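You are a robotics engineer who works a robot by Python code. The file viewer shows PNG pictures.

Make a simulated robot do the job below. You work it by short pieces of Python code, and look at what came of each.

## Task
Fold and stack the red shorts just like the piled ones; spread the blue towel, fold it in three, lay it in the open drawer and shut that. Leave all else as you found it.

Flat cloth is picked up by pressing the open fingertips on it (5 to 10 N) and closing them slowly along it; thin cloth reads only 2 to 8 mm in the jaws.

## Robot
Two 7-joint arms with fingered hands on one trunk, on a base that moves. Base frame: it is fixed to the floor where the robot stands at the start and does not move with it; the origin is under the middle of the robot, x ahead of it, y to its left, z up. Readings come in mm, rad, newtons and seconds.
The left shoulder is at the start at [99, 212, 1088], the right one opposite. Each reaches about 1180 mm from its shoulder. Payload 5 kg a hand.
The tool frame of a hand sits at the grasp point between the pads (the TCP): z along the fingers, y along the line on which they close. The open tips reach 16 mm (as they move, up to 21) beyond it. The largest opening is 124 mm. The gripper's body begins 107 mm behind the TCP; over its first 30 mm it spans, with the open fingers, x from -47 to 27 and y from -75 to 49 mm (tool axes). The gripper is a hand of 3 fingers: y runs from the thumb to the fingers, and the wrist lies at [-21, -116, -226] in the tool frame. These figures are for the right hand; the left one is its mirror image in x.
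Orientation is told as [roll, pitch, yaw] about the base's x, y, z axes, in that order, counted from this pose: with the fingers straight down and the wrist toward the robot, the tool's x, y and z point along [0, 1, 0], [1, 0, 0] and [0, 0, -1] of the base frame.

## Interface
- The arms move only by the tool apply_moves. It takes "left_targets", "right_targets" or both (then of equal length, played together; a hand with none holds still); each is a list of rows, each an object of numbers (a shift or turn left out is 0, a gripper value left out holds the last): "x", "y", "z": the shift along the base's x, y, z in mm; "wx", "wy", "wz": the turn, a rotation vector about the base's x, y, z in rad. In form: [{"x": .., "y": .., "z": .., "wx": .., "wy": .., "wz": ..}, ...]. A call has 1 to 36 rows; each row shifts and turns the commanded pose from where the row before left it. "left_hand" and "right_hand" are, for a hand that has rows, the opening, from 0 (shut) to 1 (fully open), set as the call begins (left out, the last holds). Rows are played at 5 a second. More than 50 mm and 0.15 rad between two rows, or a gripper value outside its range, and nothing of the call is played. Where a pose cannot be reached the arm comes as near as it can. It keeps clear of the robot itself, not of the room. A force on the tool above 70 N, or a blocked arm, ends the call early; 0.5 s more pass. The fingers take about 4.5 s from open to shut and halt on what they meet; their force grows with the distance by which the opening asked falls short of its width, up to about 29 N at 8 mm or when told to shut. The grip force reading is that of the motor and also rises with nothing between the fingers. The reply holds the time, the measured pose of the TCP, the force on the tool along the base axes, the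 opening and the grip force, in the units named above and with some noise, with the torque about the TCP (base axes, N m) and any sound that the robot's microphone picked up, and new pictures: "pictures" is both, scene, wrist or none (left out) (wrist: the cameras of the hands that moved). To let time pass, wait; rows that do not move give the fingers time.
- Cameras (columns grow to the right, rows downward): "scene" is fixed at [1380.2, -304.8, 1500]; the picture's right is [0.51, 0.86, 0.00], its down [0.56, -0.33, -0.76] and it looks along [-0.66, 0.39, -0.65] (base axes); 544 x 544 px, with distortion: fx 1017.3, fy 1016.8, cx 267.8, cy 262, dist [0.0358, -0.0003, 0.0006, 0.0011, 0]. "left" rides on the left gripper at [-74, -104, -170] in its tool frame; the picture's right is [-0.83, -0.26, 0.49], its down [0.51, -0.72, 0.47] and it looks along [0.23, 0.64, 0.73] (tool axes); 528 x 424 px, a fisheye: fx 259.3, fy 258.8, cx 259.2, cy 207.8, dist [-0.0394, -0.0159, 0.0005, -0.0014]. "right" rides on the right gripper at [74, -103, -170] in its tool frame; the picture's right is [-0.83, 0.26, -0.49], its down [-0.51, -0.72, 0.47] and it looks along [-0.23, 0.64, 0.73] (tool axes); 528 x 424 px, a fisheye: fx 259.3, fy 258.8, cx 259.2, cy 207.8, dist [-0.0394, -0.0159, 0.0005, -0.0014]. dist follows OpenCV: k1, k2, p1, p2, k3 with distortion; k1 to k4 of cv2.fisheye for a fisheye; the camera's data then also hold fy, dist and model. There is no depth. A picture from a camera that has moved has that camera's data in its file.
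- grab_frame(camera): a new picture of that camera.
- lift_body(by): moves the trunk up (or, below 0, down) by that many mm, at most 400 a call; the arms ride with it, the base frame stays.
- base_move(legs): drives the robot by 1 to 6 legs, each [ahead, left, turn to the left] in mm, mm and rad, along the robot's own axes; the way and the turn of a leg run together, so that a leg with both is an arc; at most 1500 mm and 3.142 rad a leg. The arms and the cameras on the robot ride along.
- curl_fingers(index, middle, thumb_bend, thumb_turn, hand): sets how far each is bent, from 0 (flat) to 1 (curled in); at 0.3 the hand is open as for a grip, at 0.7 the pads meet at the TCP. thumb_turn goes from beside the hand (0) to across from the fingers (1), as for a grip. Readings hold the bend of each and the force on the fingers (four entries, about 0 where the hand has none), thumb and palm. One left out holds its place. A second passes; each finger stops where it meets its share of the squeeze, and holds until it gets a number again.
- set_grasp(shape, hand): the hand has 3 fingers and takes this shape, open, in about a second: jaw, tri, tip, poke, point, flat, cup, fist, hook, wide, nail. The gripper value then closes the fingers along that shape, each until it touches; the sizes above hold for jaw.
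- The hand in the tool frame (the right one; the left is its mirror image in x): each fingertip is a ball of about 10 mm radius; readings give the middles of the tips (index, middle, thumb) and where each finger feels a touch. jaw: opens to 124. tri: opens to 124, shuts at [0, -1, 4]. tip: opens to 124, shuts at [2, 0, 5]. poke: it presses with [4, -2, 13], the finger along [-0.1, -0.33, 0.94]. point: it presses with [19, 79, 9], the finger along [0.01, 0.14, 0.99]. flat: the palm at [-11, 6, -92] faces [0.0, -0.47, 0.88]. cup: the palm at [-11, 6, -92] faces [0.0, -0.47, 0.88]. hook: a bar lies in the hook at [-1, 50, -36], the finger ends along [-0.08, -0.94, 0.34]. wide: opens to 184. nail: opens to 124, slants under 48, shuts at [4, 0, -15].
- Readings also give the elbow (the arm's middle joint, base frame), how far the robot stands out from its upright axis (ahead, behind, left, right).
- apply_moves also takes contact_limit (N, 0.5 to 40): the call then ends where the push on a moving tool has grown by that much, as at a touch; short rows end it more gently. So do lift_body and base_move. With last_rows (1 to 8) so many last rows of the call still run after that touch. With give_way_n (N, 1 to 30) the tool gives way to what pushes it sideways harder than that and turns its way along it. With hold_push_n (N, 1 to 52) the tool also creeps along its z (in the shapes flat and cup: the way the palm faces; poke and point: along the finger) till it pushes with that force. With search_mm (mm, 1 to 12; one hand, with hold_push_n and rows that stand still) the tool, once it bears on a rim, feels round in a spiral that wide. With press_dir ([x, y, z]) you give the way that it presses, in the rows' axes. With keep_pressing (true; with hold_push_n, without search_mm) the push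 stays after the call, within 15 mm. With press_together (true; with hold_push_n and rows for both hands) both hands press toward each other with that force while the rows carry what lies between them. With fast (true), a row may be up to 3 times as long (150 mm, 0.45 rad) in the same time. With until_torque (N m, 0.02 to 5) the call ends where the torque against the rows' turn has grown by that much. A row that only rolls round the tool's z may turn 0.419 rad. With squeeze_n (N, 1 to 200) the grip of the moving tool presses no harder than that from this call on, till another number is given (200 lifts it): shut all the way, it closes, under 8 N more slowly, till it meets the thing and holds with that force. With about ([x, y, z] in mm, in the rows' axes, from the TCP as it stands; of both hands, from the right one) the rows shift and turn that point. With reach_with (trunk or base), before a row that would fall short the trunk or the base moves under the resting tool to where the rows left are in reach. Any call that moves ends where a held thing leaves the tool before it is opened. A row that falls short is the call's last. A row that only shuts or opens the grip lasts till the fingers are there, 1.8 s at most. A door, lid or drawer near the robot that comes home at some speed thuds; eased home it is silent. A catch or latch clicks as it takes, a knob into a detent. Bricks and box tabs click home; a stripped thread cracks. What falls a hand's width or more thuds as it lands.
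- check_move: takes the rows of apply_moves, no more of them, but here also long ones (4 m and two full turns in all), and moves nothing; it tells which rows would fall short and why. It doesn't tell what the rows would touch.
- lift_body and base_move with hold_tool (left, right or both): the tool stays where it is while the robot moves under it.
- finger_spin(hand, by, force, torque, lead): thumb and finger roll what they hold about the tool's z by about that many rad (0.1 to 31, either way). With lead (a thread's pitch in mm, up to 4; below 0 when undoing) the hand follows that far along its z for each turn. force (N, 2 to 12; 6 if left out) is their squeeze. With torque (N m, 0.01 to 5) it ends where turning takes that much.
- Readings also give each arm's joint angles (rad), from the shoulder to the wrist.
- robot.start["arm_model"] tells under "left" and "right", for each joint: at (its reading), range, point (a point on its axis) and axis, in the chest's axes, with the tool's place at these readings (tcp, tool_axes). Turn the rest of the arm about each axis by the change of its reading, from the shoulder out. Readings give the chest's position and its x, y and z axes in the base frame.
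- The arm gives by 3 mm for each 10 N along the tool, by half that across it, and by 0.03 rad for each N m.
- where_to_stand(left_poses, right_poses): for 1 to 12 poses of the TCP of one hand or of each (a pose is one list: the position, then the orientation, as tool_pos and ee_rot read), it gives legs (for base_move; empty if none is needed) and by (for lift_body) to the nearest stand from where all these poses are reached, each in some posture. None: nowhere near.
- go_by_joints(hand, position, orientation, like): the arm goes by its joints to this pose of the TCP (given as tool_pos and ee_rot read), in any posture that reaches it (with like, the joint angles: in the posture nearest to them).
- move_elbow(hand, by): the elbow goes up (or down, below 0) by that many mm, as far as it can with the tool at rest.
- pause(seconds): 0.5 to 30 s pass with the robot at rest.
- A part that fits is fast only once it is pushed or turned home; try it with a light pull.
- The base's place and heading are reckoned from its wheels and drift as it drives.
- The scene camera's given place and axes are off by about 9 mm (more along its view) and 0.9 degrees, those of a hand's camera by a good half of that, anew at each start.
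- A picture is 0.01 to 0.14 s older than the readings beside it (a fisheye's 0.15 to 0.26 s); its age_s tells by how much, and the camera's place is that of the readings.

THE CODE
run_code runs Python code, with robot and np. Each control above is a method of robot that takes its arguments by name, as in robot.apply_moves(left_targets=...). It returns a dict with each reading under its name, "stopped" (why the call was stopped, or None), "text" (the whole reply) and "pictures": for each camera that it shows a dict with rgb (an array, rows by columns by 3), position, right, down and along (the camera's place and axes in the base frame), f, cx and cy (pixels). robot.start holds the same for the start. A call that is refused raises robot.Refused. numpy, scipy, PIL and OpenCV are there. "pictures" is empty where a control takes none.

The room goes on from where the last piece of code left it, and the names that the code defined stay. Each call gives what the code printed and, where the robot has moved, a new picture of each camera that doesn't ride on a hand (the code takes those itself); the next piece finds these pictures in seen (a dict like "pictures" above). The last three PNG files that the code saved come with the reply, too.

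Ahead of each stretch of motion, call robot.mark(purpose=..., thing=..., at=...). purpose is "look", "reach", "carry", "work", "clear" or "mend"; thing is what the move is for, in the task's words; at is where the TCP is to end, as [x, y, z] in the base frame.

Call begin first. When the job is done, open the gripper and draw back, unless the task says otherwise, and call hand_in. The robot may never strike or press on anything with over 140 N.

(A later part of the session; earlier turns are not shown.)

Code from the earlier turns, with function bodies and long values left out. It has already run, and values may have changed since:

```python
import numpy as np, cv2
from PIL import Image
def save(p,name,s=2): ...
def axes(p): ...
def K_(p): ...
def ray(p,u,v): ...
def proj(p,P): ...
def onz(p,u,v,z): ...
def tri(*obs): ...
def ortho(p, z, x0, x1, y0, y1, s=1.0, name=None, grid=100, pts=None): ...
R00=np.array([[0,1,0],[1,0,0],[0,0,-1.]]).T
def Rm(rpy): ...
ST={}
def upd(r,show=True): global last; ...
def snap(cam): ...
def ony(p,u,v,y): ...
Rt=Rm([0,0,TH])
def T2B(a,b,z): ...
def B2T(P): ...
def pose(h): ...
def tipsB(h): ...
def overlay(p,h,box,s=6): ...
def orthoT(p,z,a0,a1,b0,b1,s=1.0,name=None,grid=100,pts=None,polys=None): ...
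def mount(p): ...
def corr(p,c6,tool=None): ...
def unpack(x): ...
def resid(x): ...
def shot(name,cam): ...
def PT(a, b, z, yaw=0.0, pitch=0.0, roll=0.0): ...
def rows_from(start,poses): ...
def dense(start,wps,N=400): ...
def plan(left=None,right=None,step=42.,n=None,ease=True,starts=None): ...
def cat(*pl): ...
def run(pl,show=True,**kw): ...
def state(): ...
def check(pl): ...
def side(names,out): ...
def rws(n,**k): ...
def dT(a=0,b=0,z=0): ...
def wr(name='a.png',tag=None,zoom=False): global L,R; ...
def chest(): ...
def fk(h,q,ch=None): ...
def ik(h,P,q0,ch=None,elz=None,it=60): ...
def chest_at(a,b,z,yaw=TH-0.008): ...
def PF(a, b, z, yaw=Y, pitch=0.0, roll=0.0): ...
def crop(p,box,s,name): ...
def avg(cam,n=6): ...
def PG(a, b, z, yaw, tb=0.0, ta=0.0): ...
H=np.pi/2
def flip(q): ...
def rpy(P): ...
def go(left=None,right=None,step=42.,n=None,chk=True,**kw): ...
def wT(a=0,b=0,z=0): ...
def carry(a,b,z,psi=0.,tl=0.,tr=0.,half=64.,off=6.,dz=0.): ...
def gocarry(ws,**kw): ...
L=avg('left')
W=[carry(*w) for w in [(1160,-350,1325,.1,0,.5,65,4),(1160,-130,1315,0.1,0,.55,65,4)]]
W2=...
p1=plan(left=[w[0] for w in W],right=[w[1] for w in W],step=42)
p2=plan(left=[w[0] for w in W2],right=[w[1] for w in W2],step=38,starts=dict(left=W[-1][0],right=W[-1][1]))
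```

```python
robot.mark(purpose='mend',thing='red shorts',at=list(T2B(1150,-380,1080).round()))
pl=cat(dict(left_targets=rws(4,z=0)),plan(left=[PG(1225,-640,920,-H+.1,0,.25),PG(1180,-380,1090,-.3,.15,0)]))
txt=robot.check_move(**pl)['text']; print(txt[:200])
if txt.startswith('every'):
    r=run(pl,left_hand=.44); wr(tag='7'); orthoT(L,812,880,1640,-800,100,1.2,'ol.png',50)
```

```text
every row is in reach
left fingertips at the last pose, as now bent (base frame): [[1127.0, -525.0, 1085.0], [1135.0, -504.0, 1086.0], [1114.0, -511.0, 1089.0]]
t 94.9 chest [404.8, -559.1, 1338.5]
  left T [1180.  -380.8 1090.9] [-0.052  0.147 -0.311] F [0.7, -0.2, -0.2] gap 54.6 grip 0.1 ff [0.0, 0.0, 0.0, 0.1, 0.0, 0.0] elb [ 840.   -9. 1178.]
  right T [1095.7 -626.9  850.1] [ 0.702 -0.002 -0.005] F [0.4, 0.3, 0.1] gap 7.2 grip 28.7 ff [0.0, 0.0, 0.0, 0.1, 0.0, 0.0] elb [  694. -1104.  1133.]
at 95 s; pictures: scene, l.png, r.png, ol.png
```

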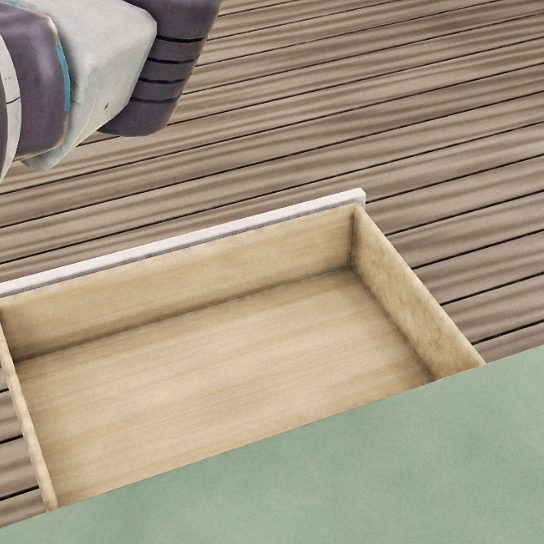

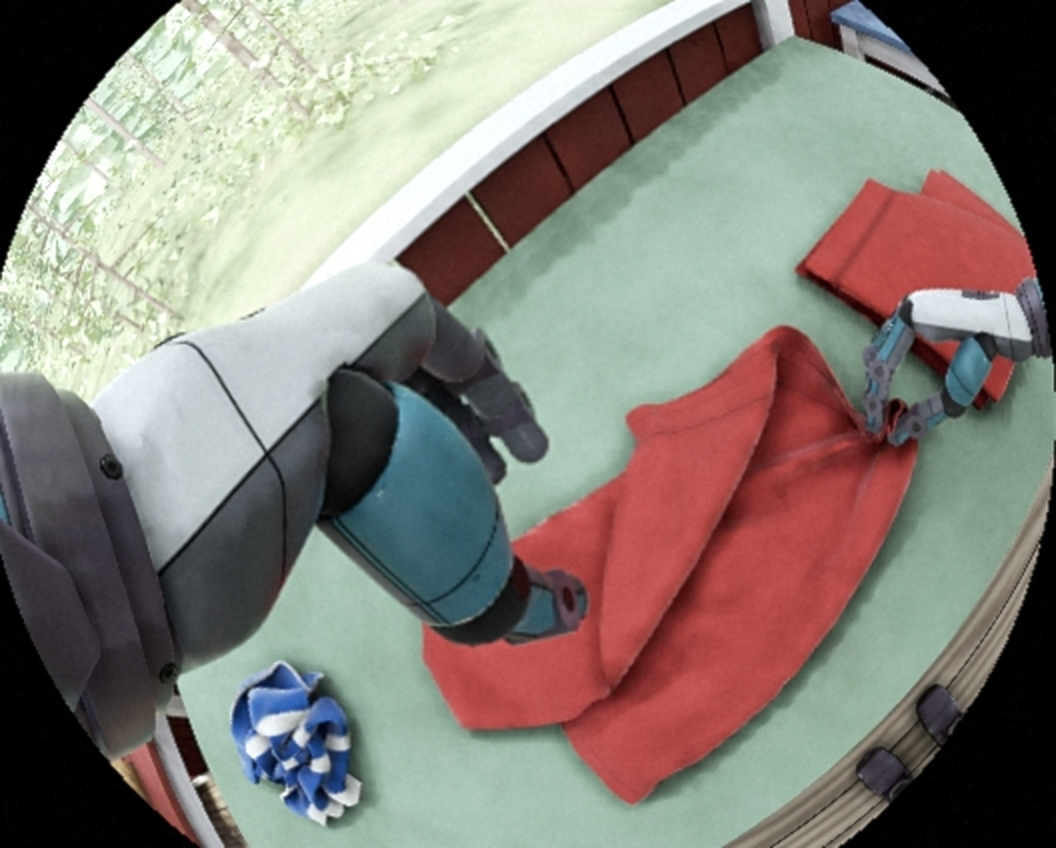

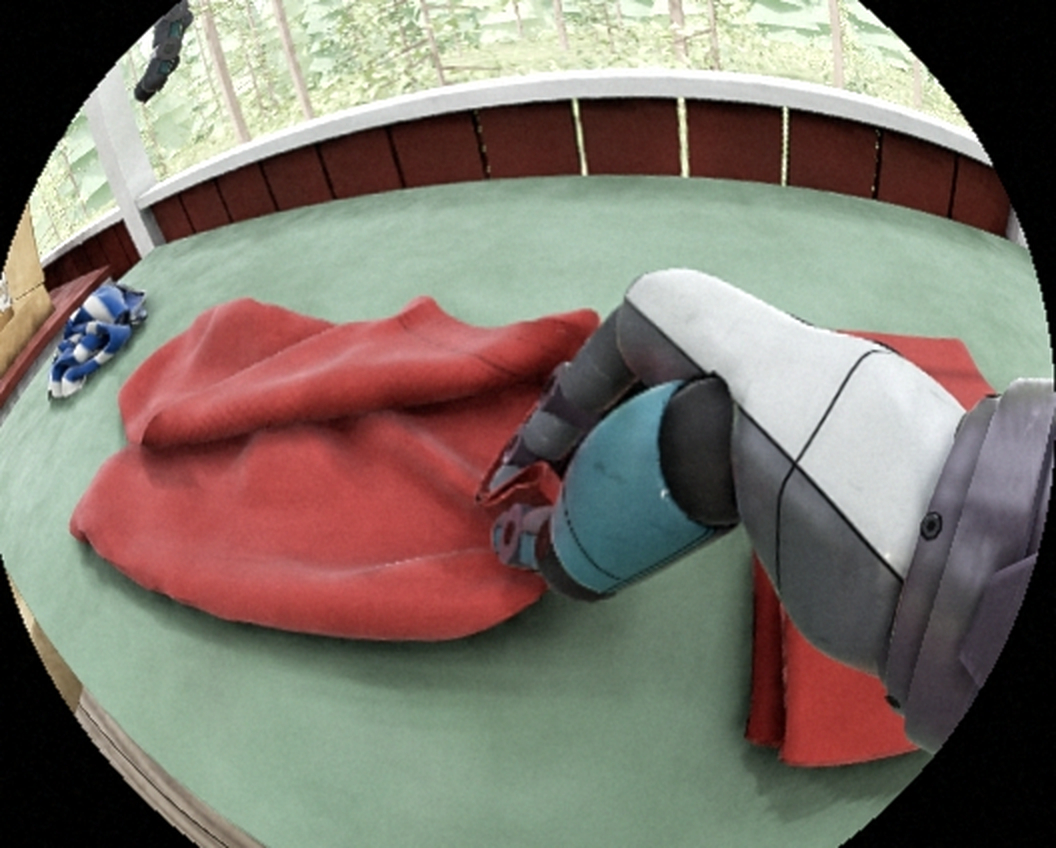

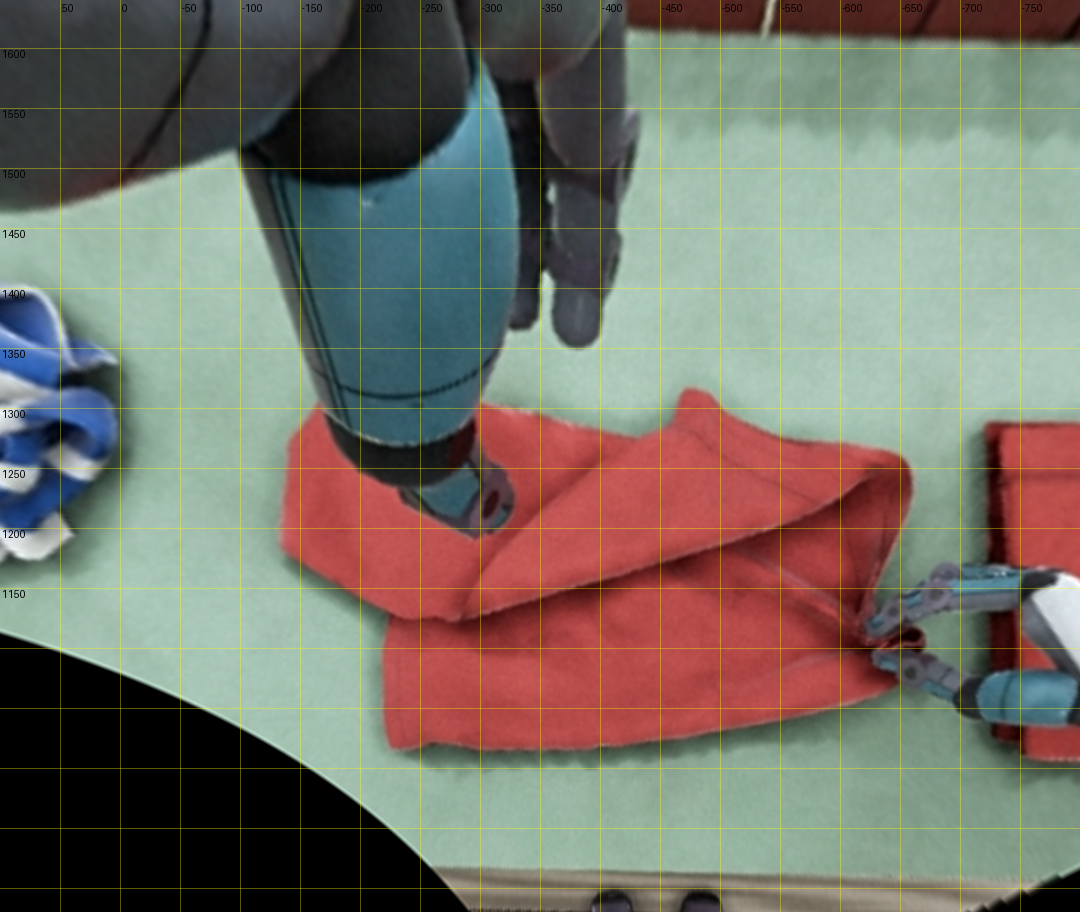

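```python
L=avg('left',8);R=avg('right',8)
def enh(name):
    a=np.array(Image.open(name)).astype(float); g=a[...,0]*.7+a[...,1]*.3; red=(a[...,0]>a[...,1]*1.25)
    lo,hi=np.percentile(g[red],[1,99.7]); b=cv2.GaussianBlur(g,(0,0),12); e=np.clip((g-lo)/(hi-lo)*.7+(g-b)/(hi-lo)*2.0+.15,0,1)*255
    o=np.where(red[...,None],e[...,None]*np.array([1,.8,.8]),a*.6); Image.fromarray(o.astype(np.uint8)).save(name)
crop(L,(200,150,480,410),4.2,'l.png');enh('l.png');crop(R,(20,130,310,330),4.2,'r.png');enh('r.png')
```

```text
at 95 s; pictures: l.png, r.png
```

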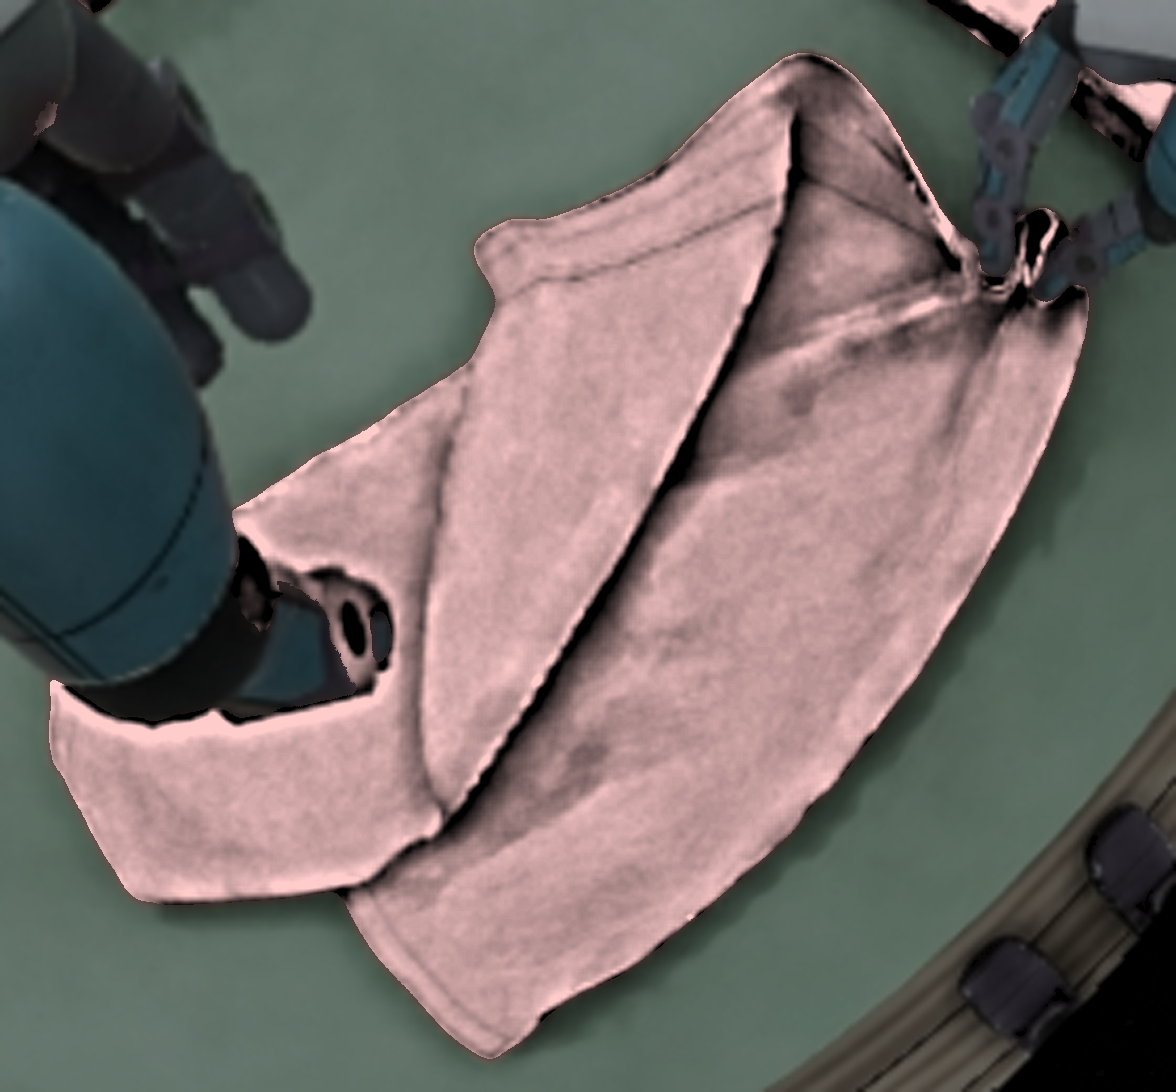

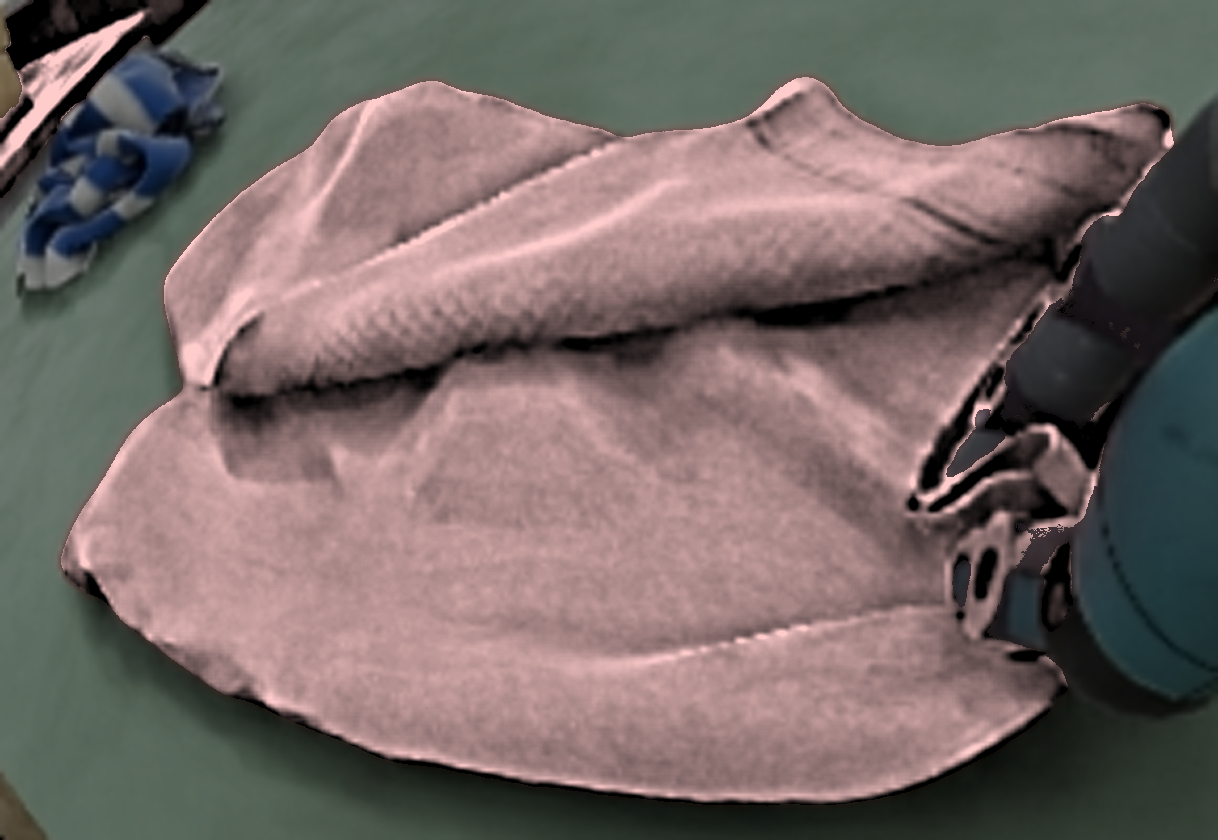

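```python
for a,b in (((500,224),(808,78)),((497,300),(750,122)),((800,55),(1160,105))):
    X,e=tri((L,a[0]/4.2+200-.4,a[1]/4.2+150-.4),(R,b[0]/4.2+20-.4,b[1]/4.2+130-.4)); print(B2T(X).round(),e)
robot.mark(purpose='mend',thing='red shorts',at=list(T2B(1298,-495,880).round()))
r=go(left=[PG(1270,-470,960,.2),PG(1298,-495,885,.45)],left_hand=.34)
wr(tag='8'); orthoT(L,815,1180,1400,-640,-380,4,'ol.png',20,pts=[B2T(t) for t in tipsB('left')])
```

```text
[1309. -485.  818.] [1.5 1.5]
[1290. -461.  808.] [2. 2.]
[1244. -633.  850.] [0.4 0.4]
t 97.5 chest [405.2, -559.3, 1337.8]
  left T [1297.6 -494.7  884. ] [0.007 0.005 0.456] F [0.2, 0.0, -0.3] gap 43.4 grip 0.0 ff [0.0, 0.0, 0.1, 0.0, 0.0, 0.1] elb [ 890. -197. 1090.]
  right T [1095.5 -626.6  849.9] [ 0.702 -0.002 -0.005] F [0.2, 0.5, -0.1] gap 7.2 grip 28.6 ff [0.0, 0.0, 0.0, 0.0, 0.0, 0.1] elb [  693. -1104.  1132.]
at 98 s; pictures: scene, l.png, r.png, ol.png
```

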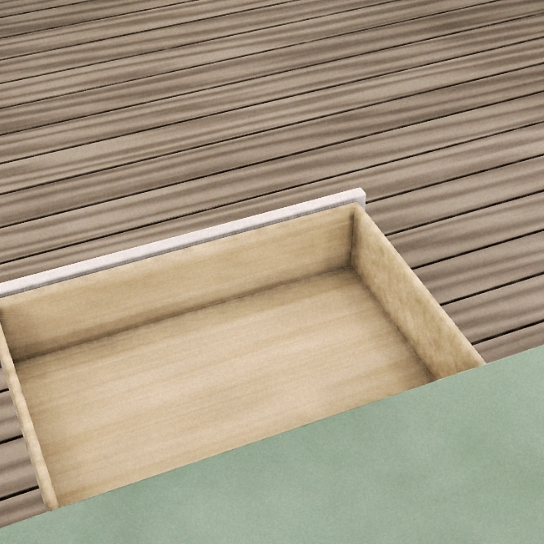

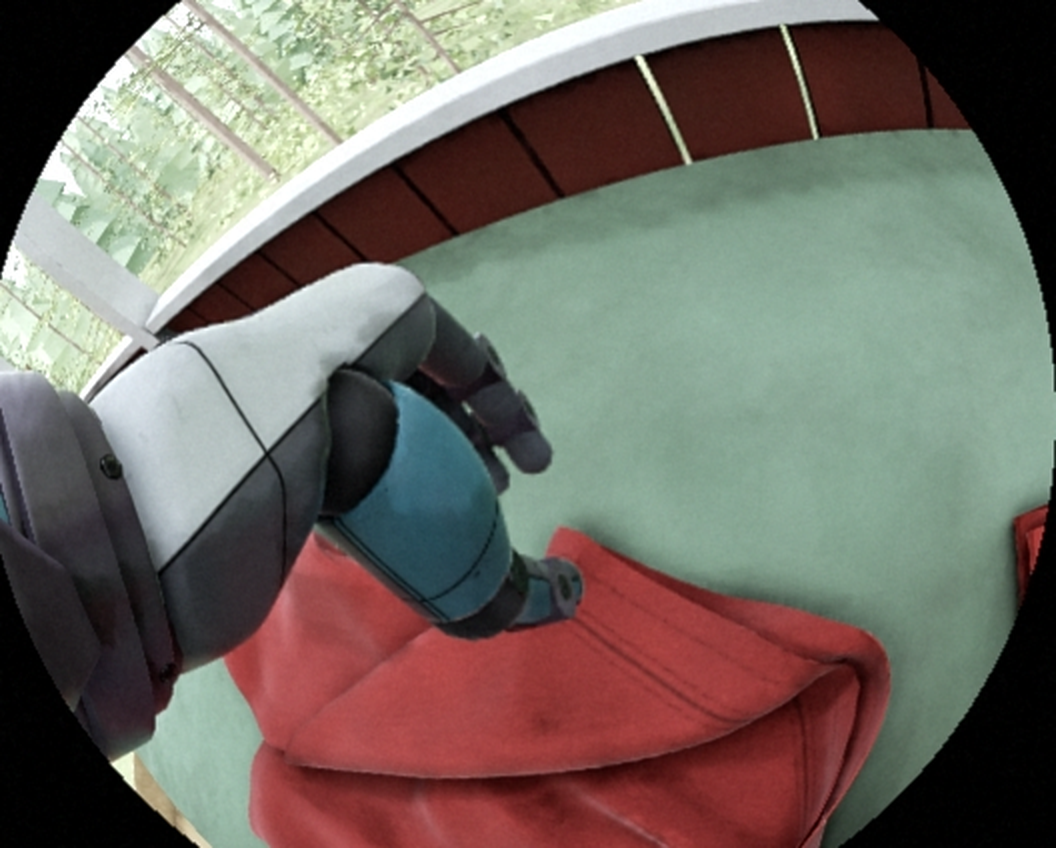

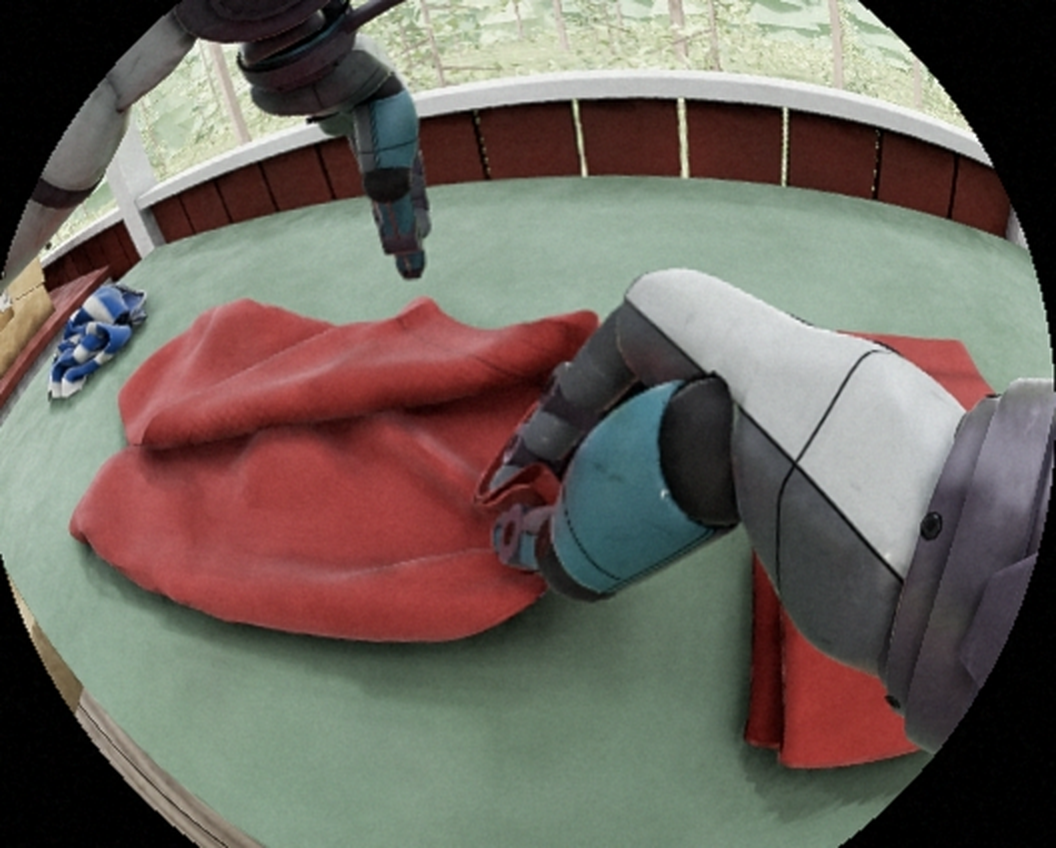

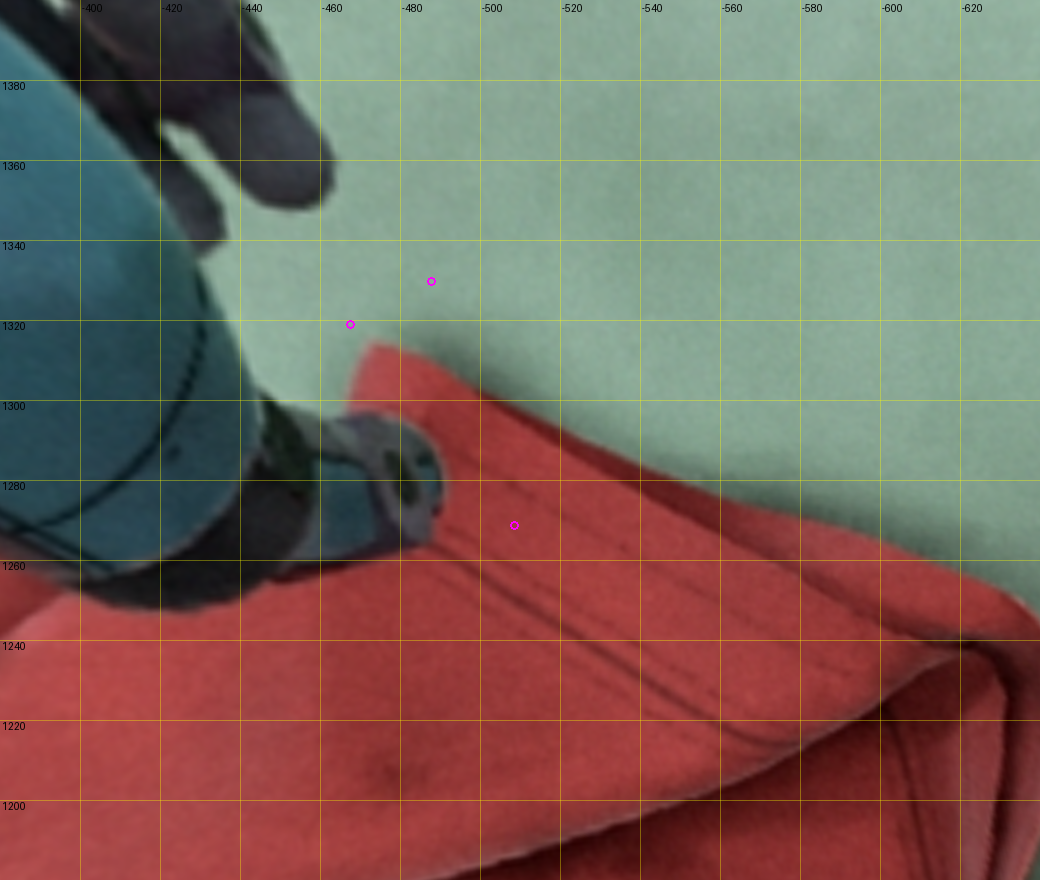

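```python
ZH={'left':806.,'right':803.}   # table height as each arm reckons it
def scoop_pose(h,E,ndir,outside,gap,tilt,z,out=12.):
    # E: edge point (a,b); ndir: outward direction (angle in the table frame)
    n=np.array([np.cos(ndir),np.sin(ndir)]); c=np.array(E)+n*(out-(gap+20)/2)
    yaw=ndir if outside=='fingers' else ndir-np.pi*np.sign(ndir if ndir else 1)
    return PT(c[0],c[1],z,yaw,tilt if outside=='fingers' else -tilt)
def bearing(h):
    p,R=pose(h); F=np.array(ST[h+'_force']); M=np.array(ST[h+'_moment']); return round(float(-(M@R[:,0])/max(F[2],.5)*1000))
def touch(hs,n=8,push=7):
    run({h+'_targets':rws(n,z=-3) for h in hs},contact_limit=3,show=False)
    run({h+'_targets':rws(4,z=0) for h in hs},hold_push_n=push); print('bearing y',{h:bearing(h) for h in hs})
def shut(spec,push=7,extra=3):
    # spec: hand -> (direction angle, total shift)
    n=int(np.ceil(max(ST[h+'_finger_gap'] for h in spec)/5.6))
    pl={h+'_targets':[dT(0)]+[dT(np.cos(d)*s/n,np.sin(d)*s/n)]*n+[dT(0)]*extra for h,(d,s) in spec.items()}
    r=run(pl,hold_push_n=push,**{h+'_hand':0 for h in spec}); print({h:ST[h+'_fingertips'] for h in spec}); return r
P=scoop_pose('left',(1303,-496),-.45,'fingers',38,.1,842)
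r=go(left=[scoop_pose('left',(1303,-496),-.3,'fingers',38,.1,868),P],left_hand=38/124)
touch(['left'])
wr()
```

```text
t 102.7 chest [405.1, -559.3, 1337.8]
  left T [1288.8 -488.7  843.2] [-0.002  0.094 -0.45 ] F [0.4, -0.2, -0.1] gap 39.7 grip 0.0 ff [0.0, 0.0, 0.0, 0.0, 0.0, 0.0] elb [ 877. -140. 1100.]
  right T [1095.7 -626.7  850.5] [ 0.702 -0.002 -0.005] F [0.3, 0.7, 0.2] gap 7.2 grip 28.9 ff [0.1, 0.1, 0.0, 0.1, 0.1, 0.1] elb [  693. -1104.  1132.]
STOPPED stopped in row 8 (left hand): the force on the tool changed by as much as was asked; the commanded pose now lies on the row's line, as far along as the tool got
t 106.3 chest [404.7, -559.4, 1337.9]
  left T [1288.9 -489.3  823. ] [-0.003  0.088 -0.448] F [1.6, -0.7, 5.0] gap 34.9 grip 3.6 ff [3.7, 0.6, 0.0, 0.0, 0.0, 0.0] elb [ 876. -143. 1094.]
  right T [1095.2 -626.7  849.9] [ 0.702 -0.002 -0.005] F [0.3, 0.4, 0.1] gap 7.2 grip 29.5 ff [0.0, 0.0, 0.0, 0.1, 0.0, 0.1] elb [  693. -1104.  1132.]
bearing y {'left': 7}
at 106 s; pictures: scene, l.png, r.png
```

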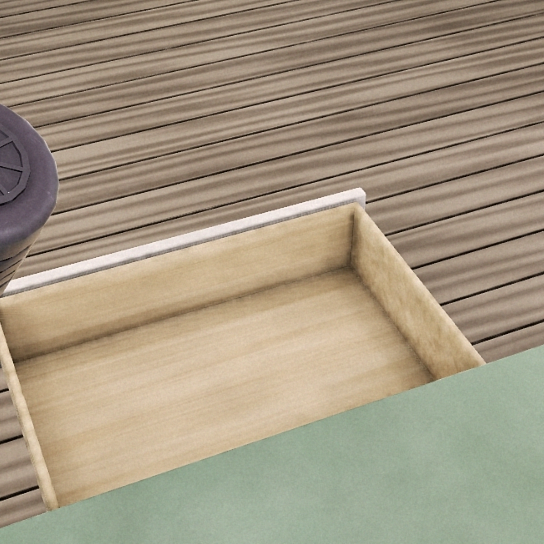

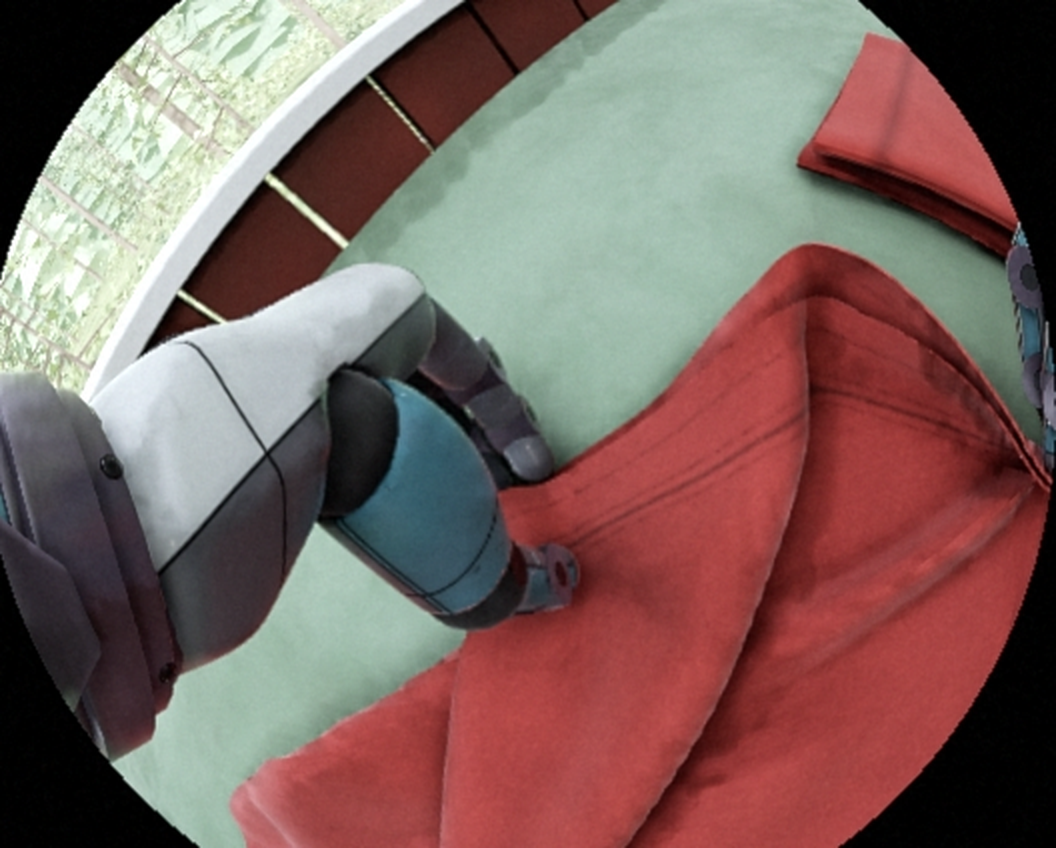

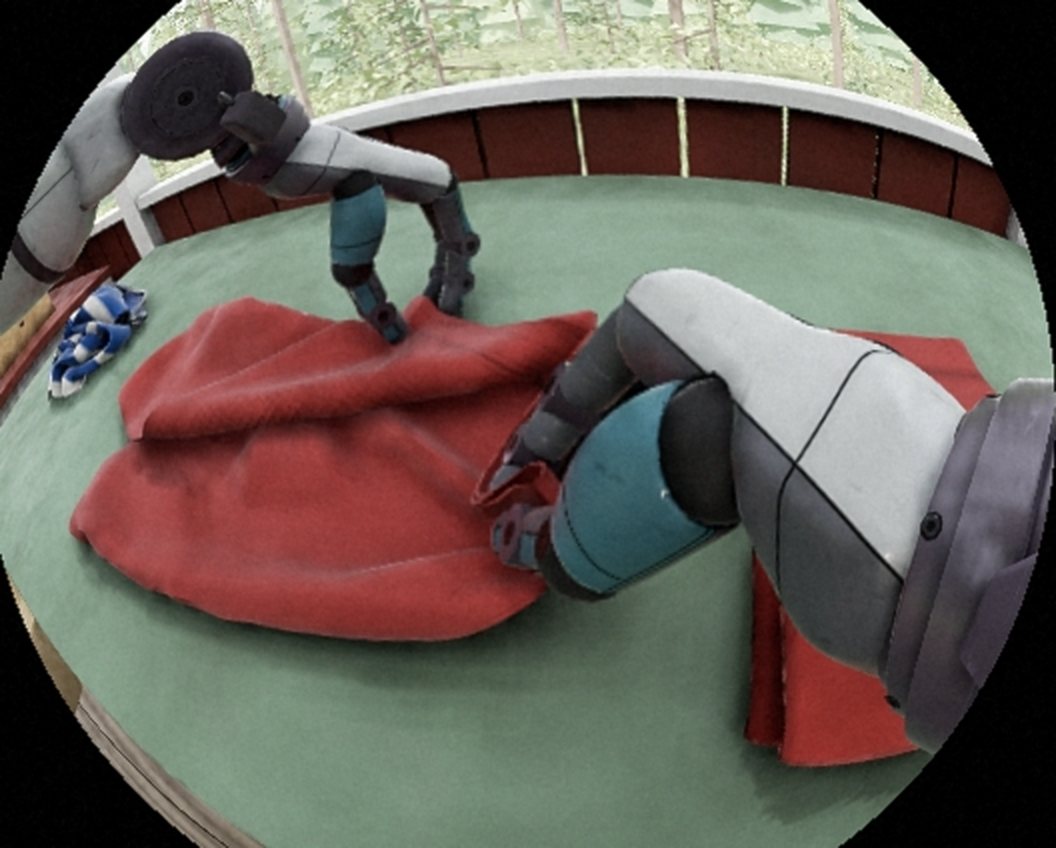

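```python
r=shut({'left':(-.45+np.pi,14)})
r=go(left=[PT(1272,-478,860,-.4,.05),PT(1255,-440,925,-.2,0)],n=6)
wr()
```

```text
t 112.7 chest [403.9, -559.1, 1338.0]
  left T [1275.5 -484.   822.8] [-0.003  0.087 -0.452] F [1.2, -0.5, 7.8] gap 2.6 grip 29.2 ff [4.5, 0.0, 0.0, 0.0, 0.1, 0.0] elb [ 868. -131. 1091.]
  right T [1095.1 -627.   850.5] [ 0.702 -0.003 -0.005] F [0.4, 0.4, 0.1] gap 7.2 grip 28.6 ff [0.0, 0.0, 0.0, 0.0, 0.0, 0.0] elb [  693. -1104.  1132.]
{'left': [[-7.8, 12.4, 5.3], [15.3, 6.2, 3.6], [-0.3, -5.9, 1.5]]}
t 114.7 chest [405.5, -559.6, 1337.6]
  left T [1254.6 -438.7  921. ] [ 0.     0.009 -0.201] F [0.2, -0.1, -0.4] gap 1.3 grip 29.2 ff [0.1, 0.1, 0.0, 0.0, 0.0, 0.1] elb [ 848.  -70. 1110.]
  right T [1095.8 -627.   850.3] [ 0.702 -0.002 -0.005] F [0.2, 0.5, 0.2] gap 7.2 grip 29.0 ff [0.1, 0.0, 0.0, 0.0, 0.0, 0.0] elb [  693. -1104.  1132.]
at 115 s; pictures: scene, l.png, r.png
```

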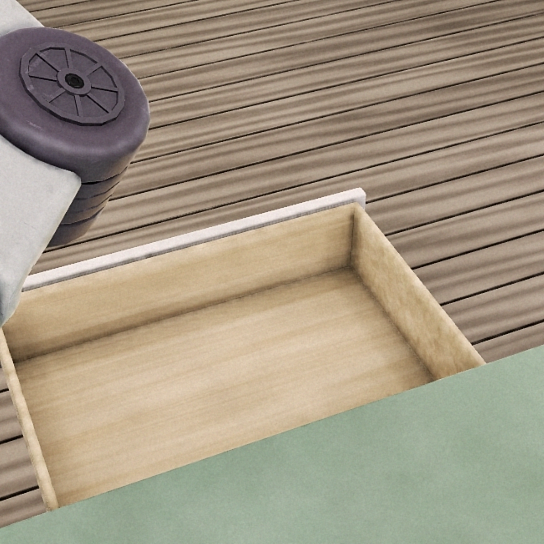

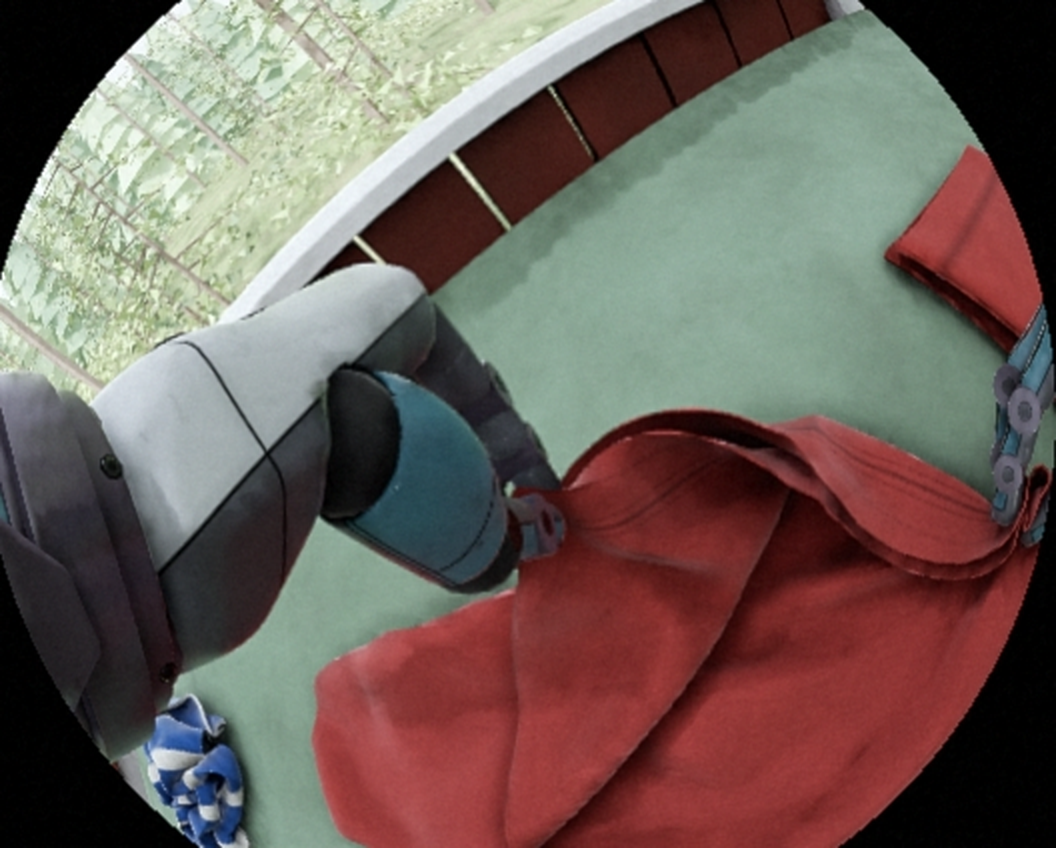

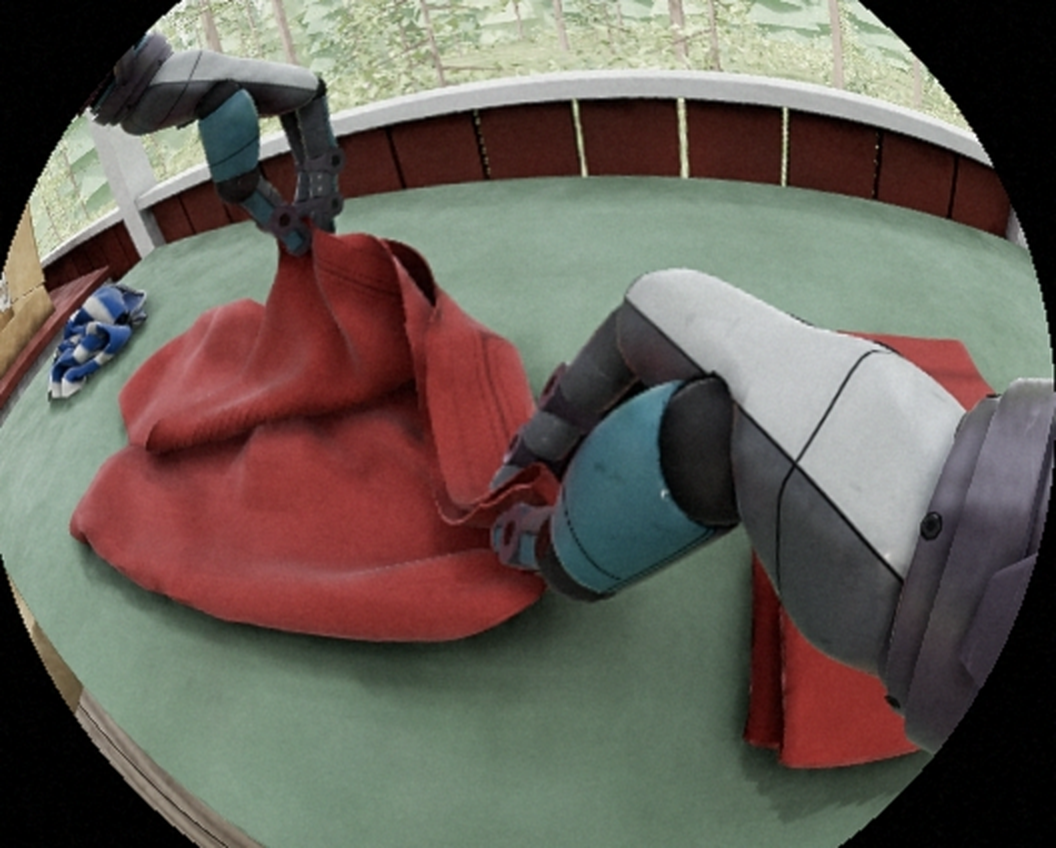

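```python
AL=-0.26
def hang(a,b,z,wl=175,wr_=155,al=AL,pl=0.,rl=0.,pr=0.,rr=.9,yr=0.,yl=0.):
    Q=Rm([0,0,al]); M=np.array([a,b,z],float)
    return (Rt@(M+Q@np.array([0,wl,0])), Rt@Q@Rm([0,pl,0])@Rm([rl,0,yl])@R00),(Rt@(M+Q@np.array([0,-wr_,0])), Rt@Q@Rm([0,pr,0])@Rm([rr,0,yr])@R00)
W=[(PT(1200,-340,1020,-.25,0),PG(1090,-590,1000,0,0,.8)),hang(1110,-400,1180,170,150,-.3),hang(1070,-365,1335,pl=-.2,rl=-.2)]
r=go(left=[w[0] for w in W],right=[w[1] for w in W],step=38)
print(ST['left_joint angles'],ST['right_joint angles']); wr()
```

```text
t 118.9 chest [404.9, -558.8, 1337.9]
  left T [1113.1 -196.6 1333.7] [-0.199 -0.201 -0.264] F [-2.2, -6.0, -1.2] gap 0.0 grip 28.9 ff [0.1, 0.1, 0.1, 0.0, 0.0, 0.0] elb [ 687.  137. 1283.]
  right T [1029.3 -512.6 1335.3] [ 0.897  0.    -0.26 ] F [2.5, 6.6, -0.7] gap 7.0 grip 29.5 ff [0.0, 0.0, 0.0, 0.0, 0.0, 0.0] elb [  816. -1061.  1265.]
[1.477, 1.187, -0.651, 1.983, 1.435, -1.3, 0.511] [1.602, 0.845, -0.916, 2.386, 0.956, -1.342, 2.009]
at 119 s; pictures: scene, l.png, r.png
```

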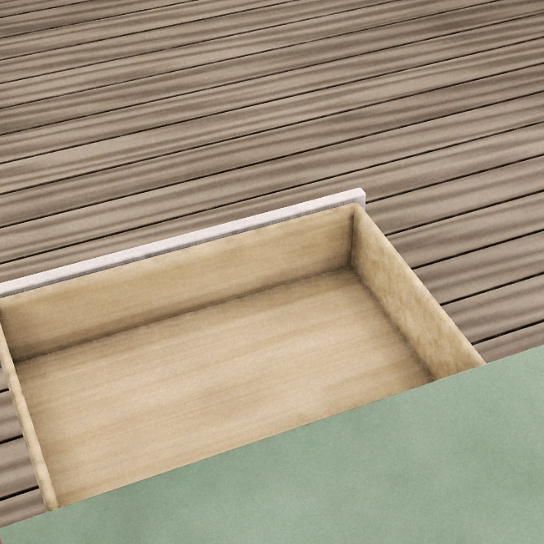

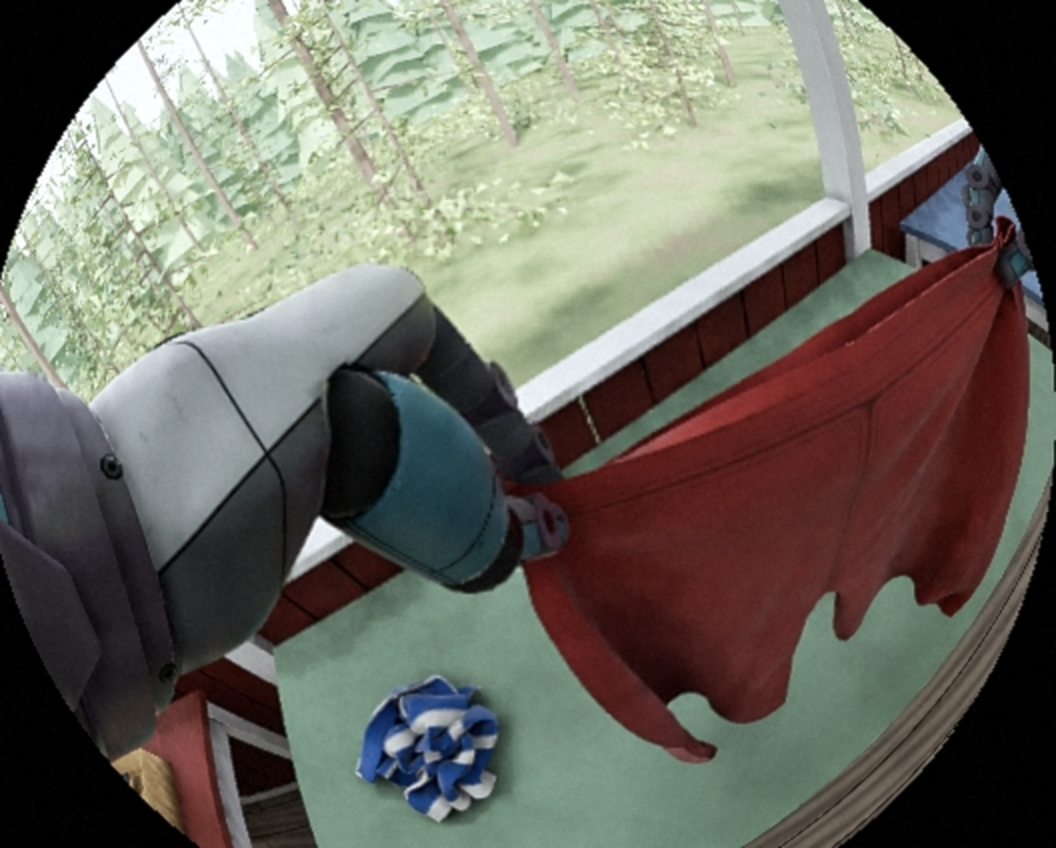

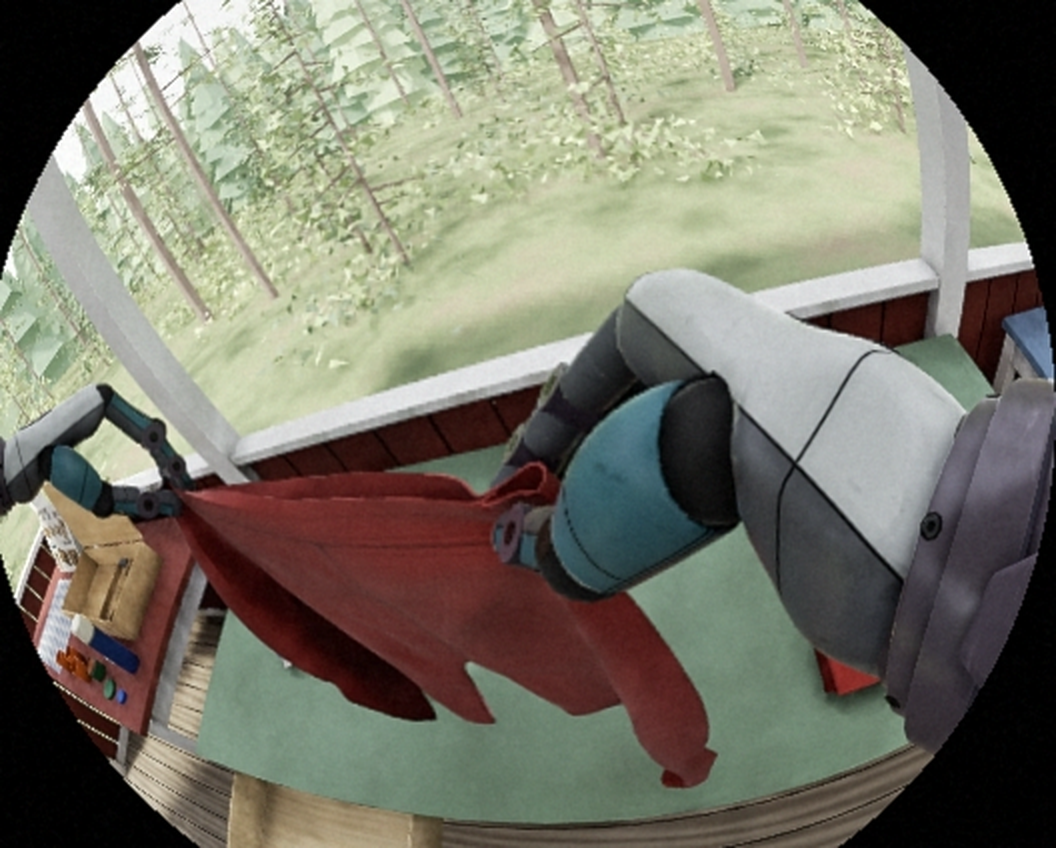

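```python
robot.mark(purpose='mend',thing='red shorts',at=list(T2B(1520,-305,850).round()))
def hg(s,z,**k): return hang(1490-0.966*s,-475+0.257*s,z,172,151,**k)
W1=[hg(480,1305,pl=-.2,rl=-.2)]
W2=[hg(420,1245,pl=-.15,rl=-.15),hg(270,1095,pl=-.05,rl=-.1),hg(130,965),hg(10,852,rr=.8)]
p1=plan(left=[w[0] for w in W1],right=[w[1] for w in W1],n=3)
p2=plan(left=[w[0] for w in W2],right=[w[1] for w in W2],step=38,starts=dict(left=W1[-1][0],right=W1[-1][1]))
pl=cat(p1,p2); check(pl)
```

```text
23 rows: ['left hand would fall short: row 21, 22, 23 (row 21: the arm is stretched; short by 9.0 mm and 0.0 rad; the last pose is in reach with the trunk moved by -100.0 mm; with reach_with the robot looks for a place from which the rows are in reach)']
at 119 s; pictures: scene
```

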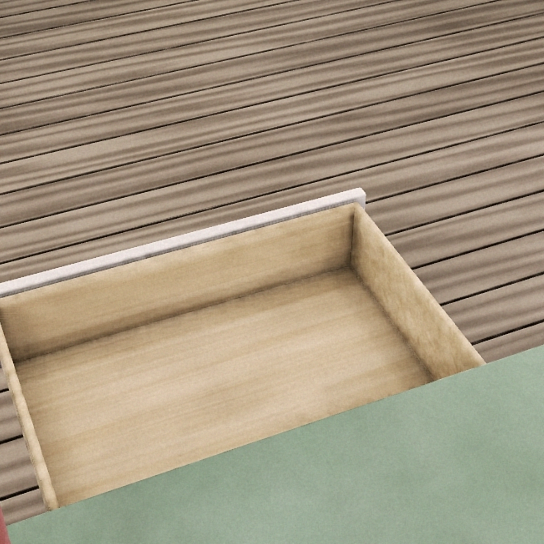

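```python
W2=[hg(420,1245,pl=-.15,rl=-.15),hg(270,1095,pl=-.05,rl=-.1),hg(130,965)]
p2=plan(left=[w[0] for w in W2],right=[w[1] for w in W2],step=38,starts=dict(left=W1[-1][0],right=W1[-1][1]))
r=run(cat(p1,p2)); wr()
orthoT(L,808,880,1640,-800,100,.8,'ol.png',50);orthoT(R,808,880,1640,-800,100,.8,'or.png',50);side(['ol.png','or.png'],'a.png');save(L,'l.png');save(R,'r.png')
```

```text
t 125.7 chest [404.5, -559.2, 1338.3]
  left T [1410.1 -275.3  967.8] [-0.003  0.    -0.253] F [-1.0, -3.8, -1.2] gap 0.0 grip 28.6 ff [0.1, 0.0, 0.1, 0.0, 0.1, 0.0] elb [ 884.  -81. 1171.]
  right T [1326.9 -587.2  966.2] [ 0.902  0.002 -0.258] F [1.5, 3.6, 0.0] gap 7.0 grip 28.8 ff [0.0, 0.1, 0.1, 0.1, 0.0, 0.0] elb [  815. -1007.  1136.]
at 126 s; pictures: scene, a.png, l.png, r.png
```

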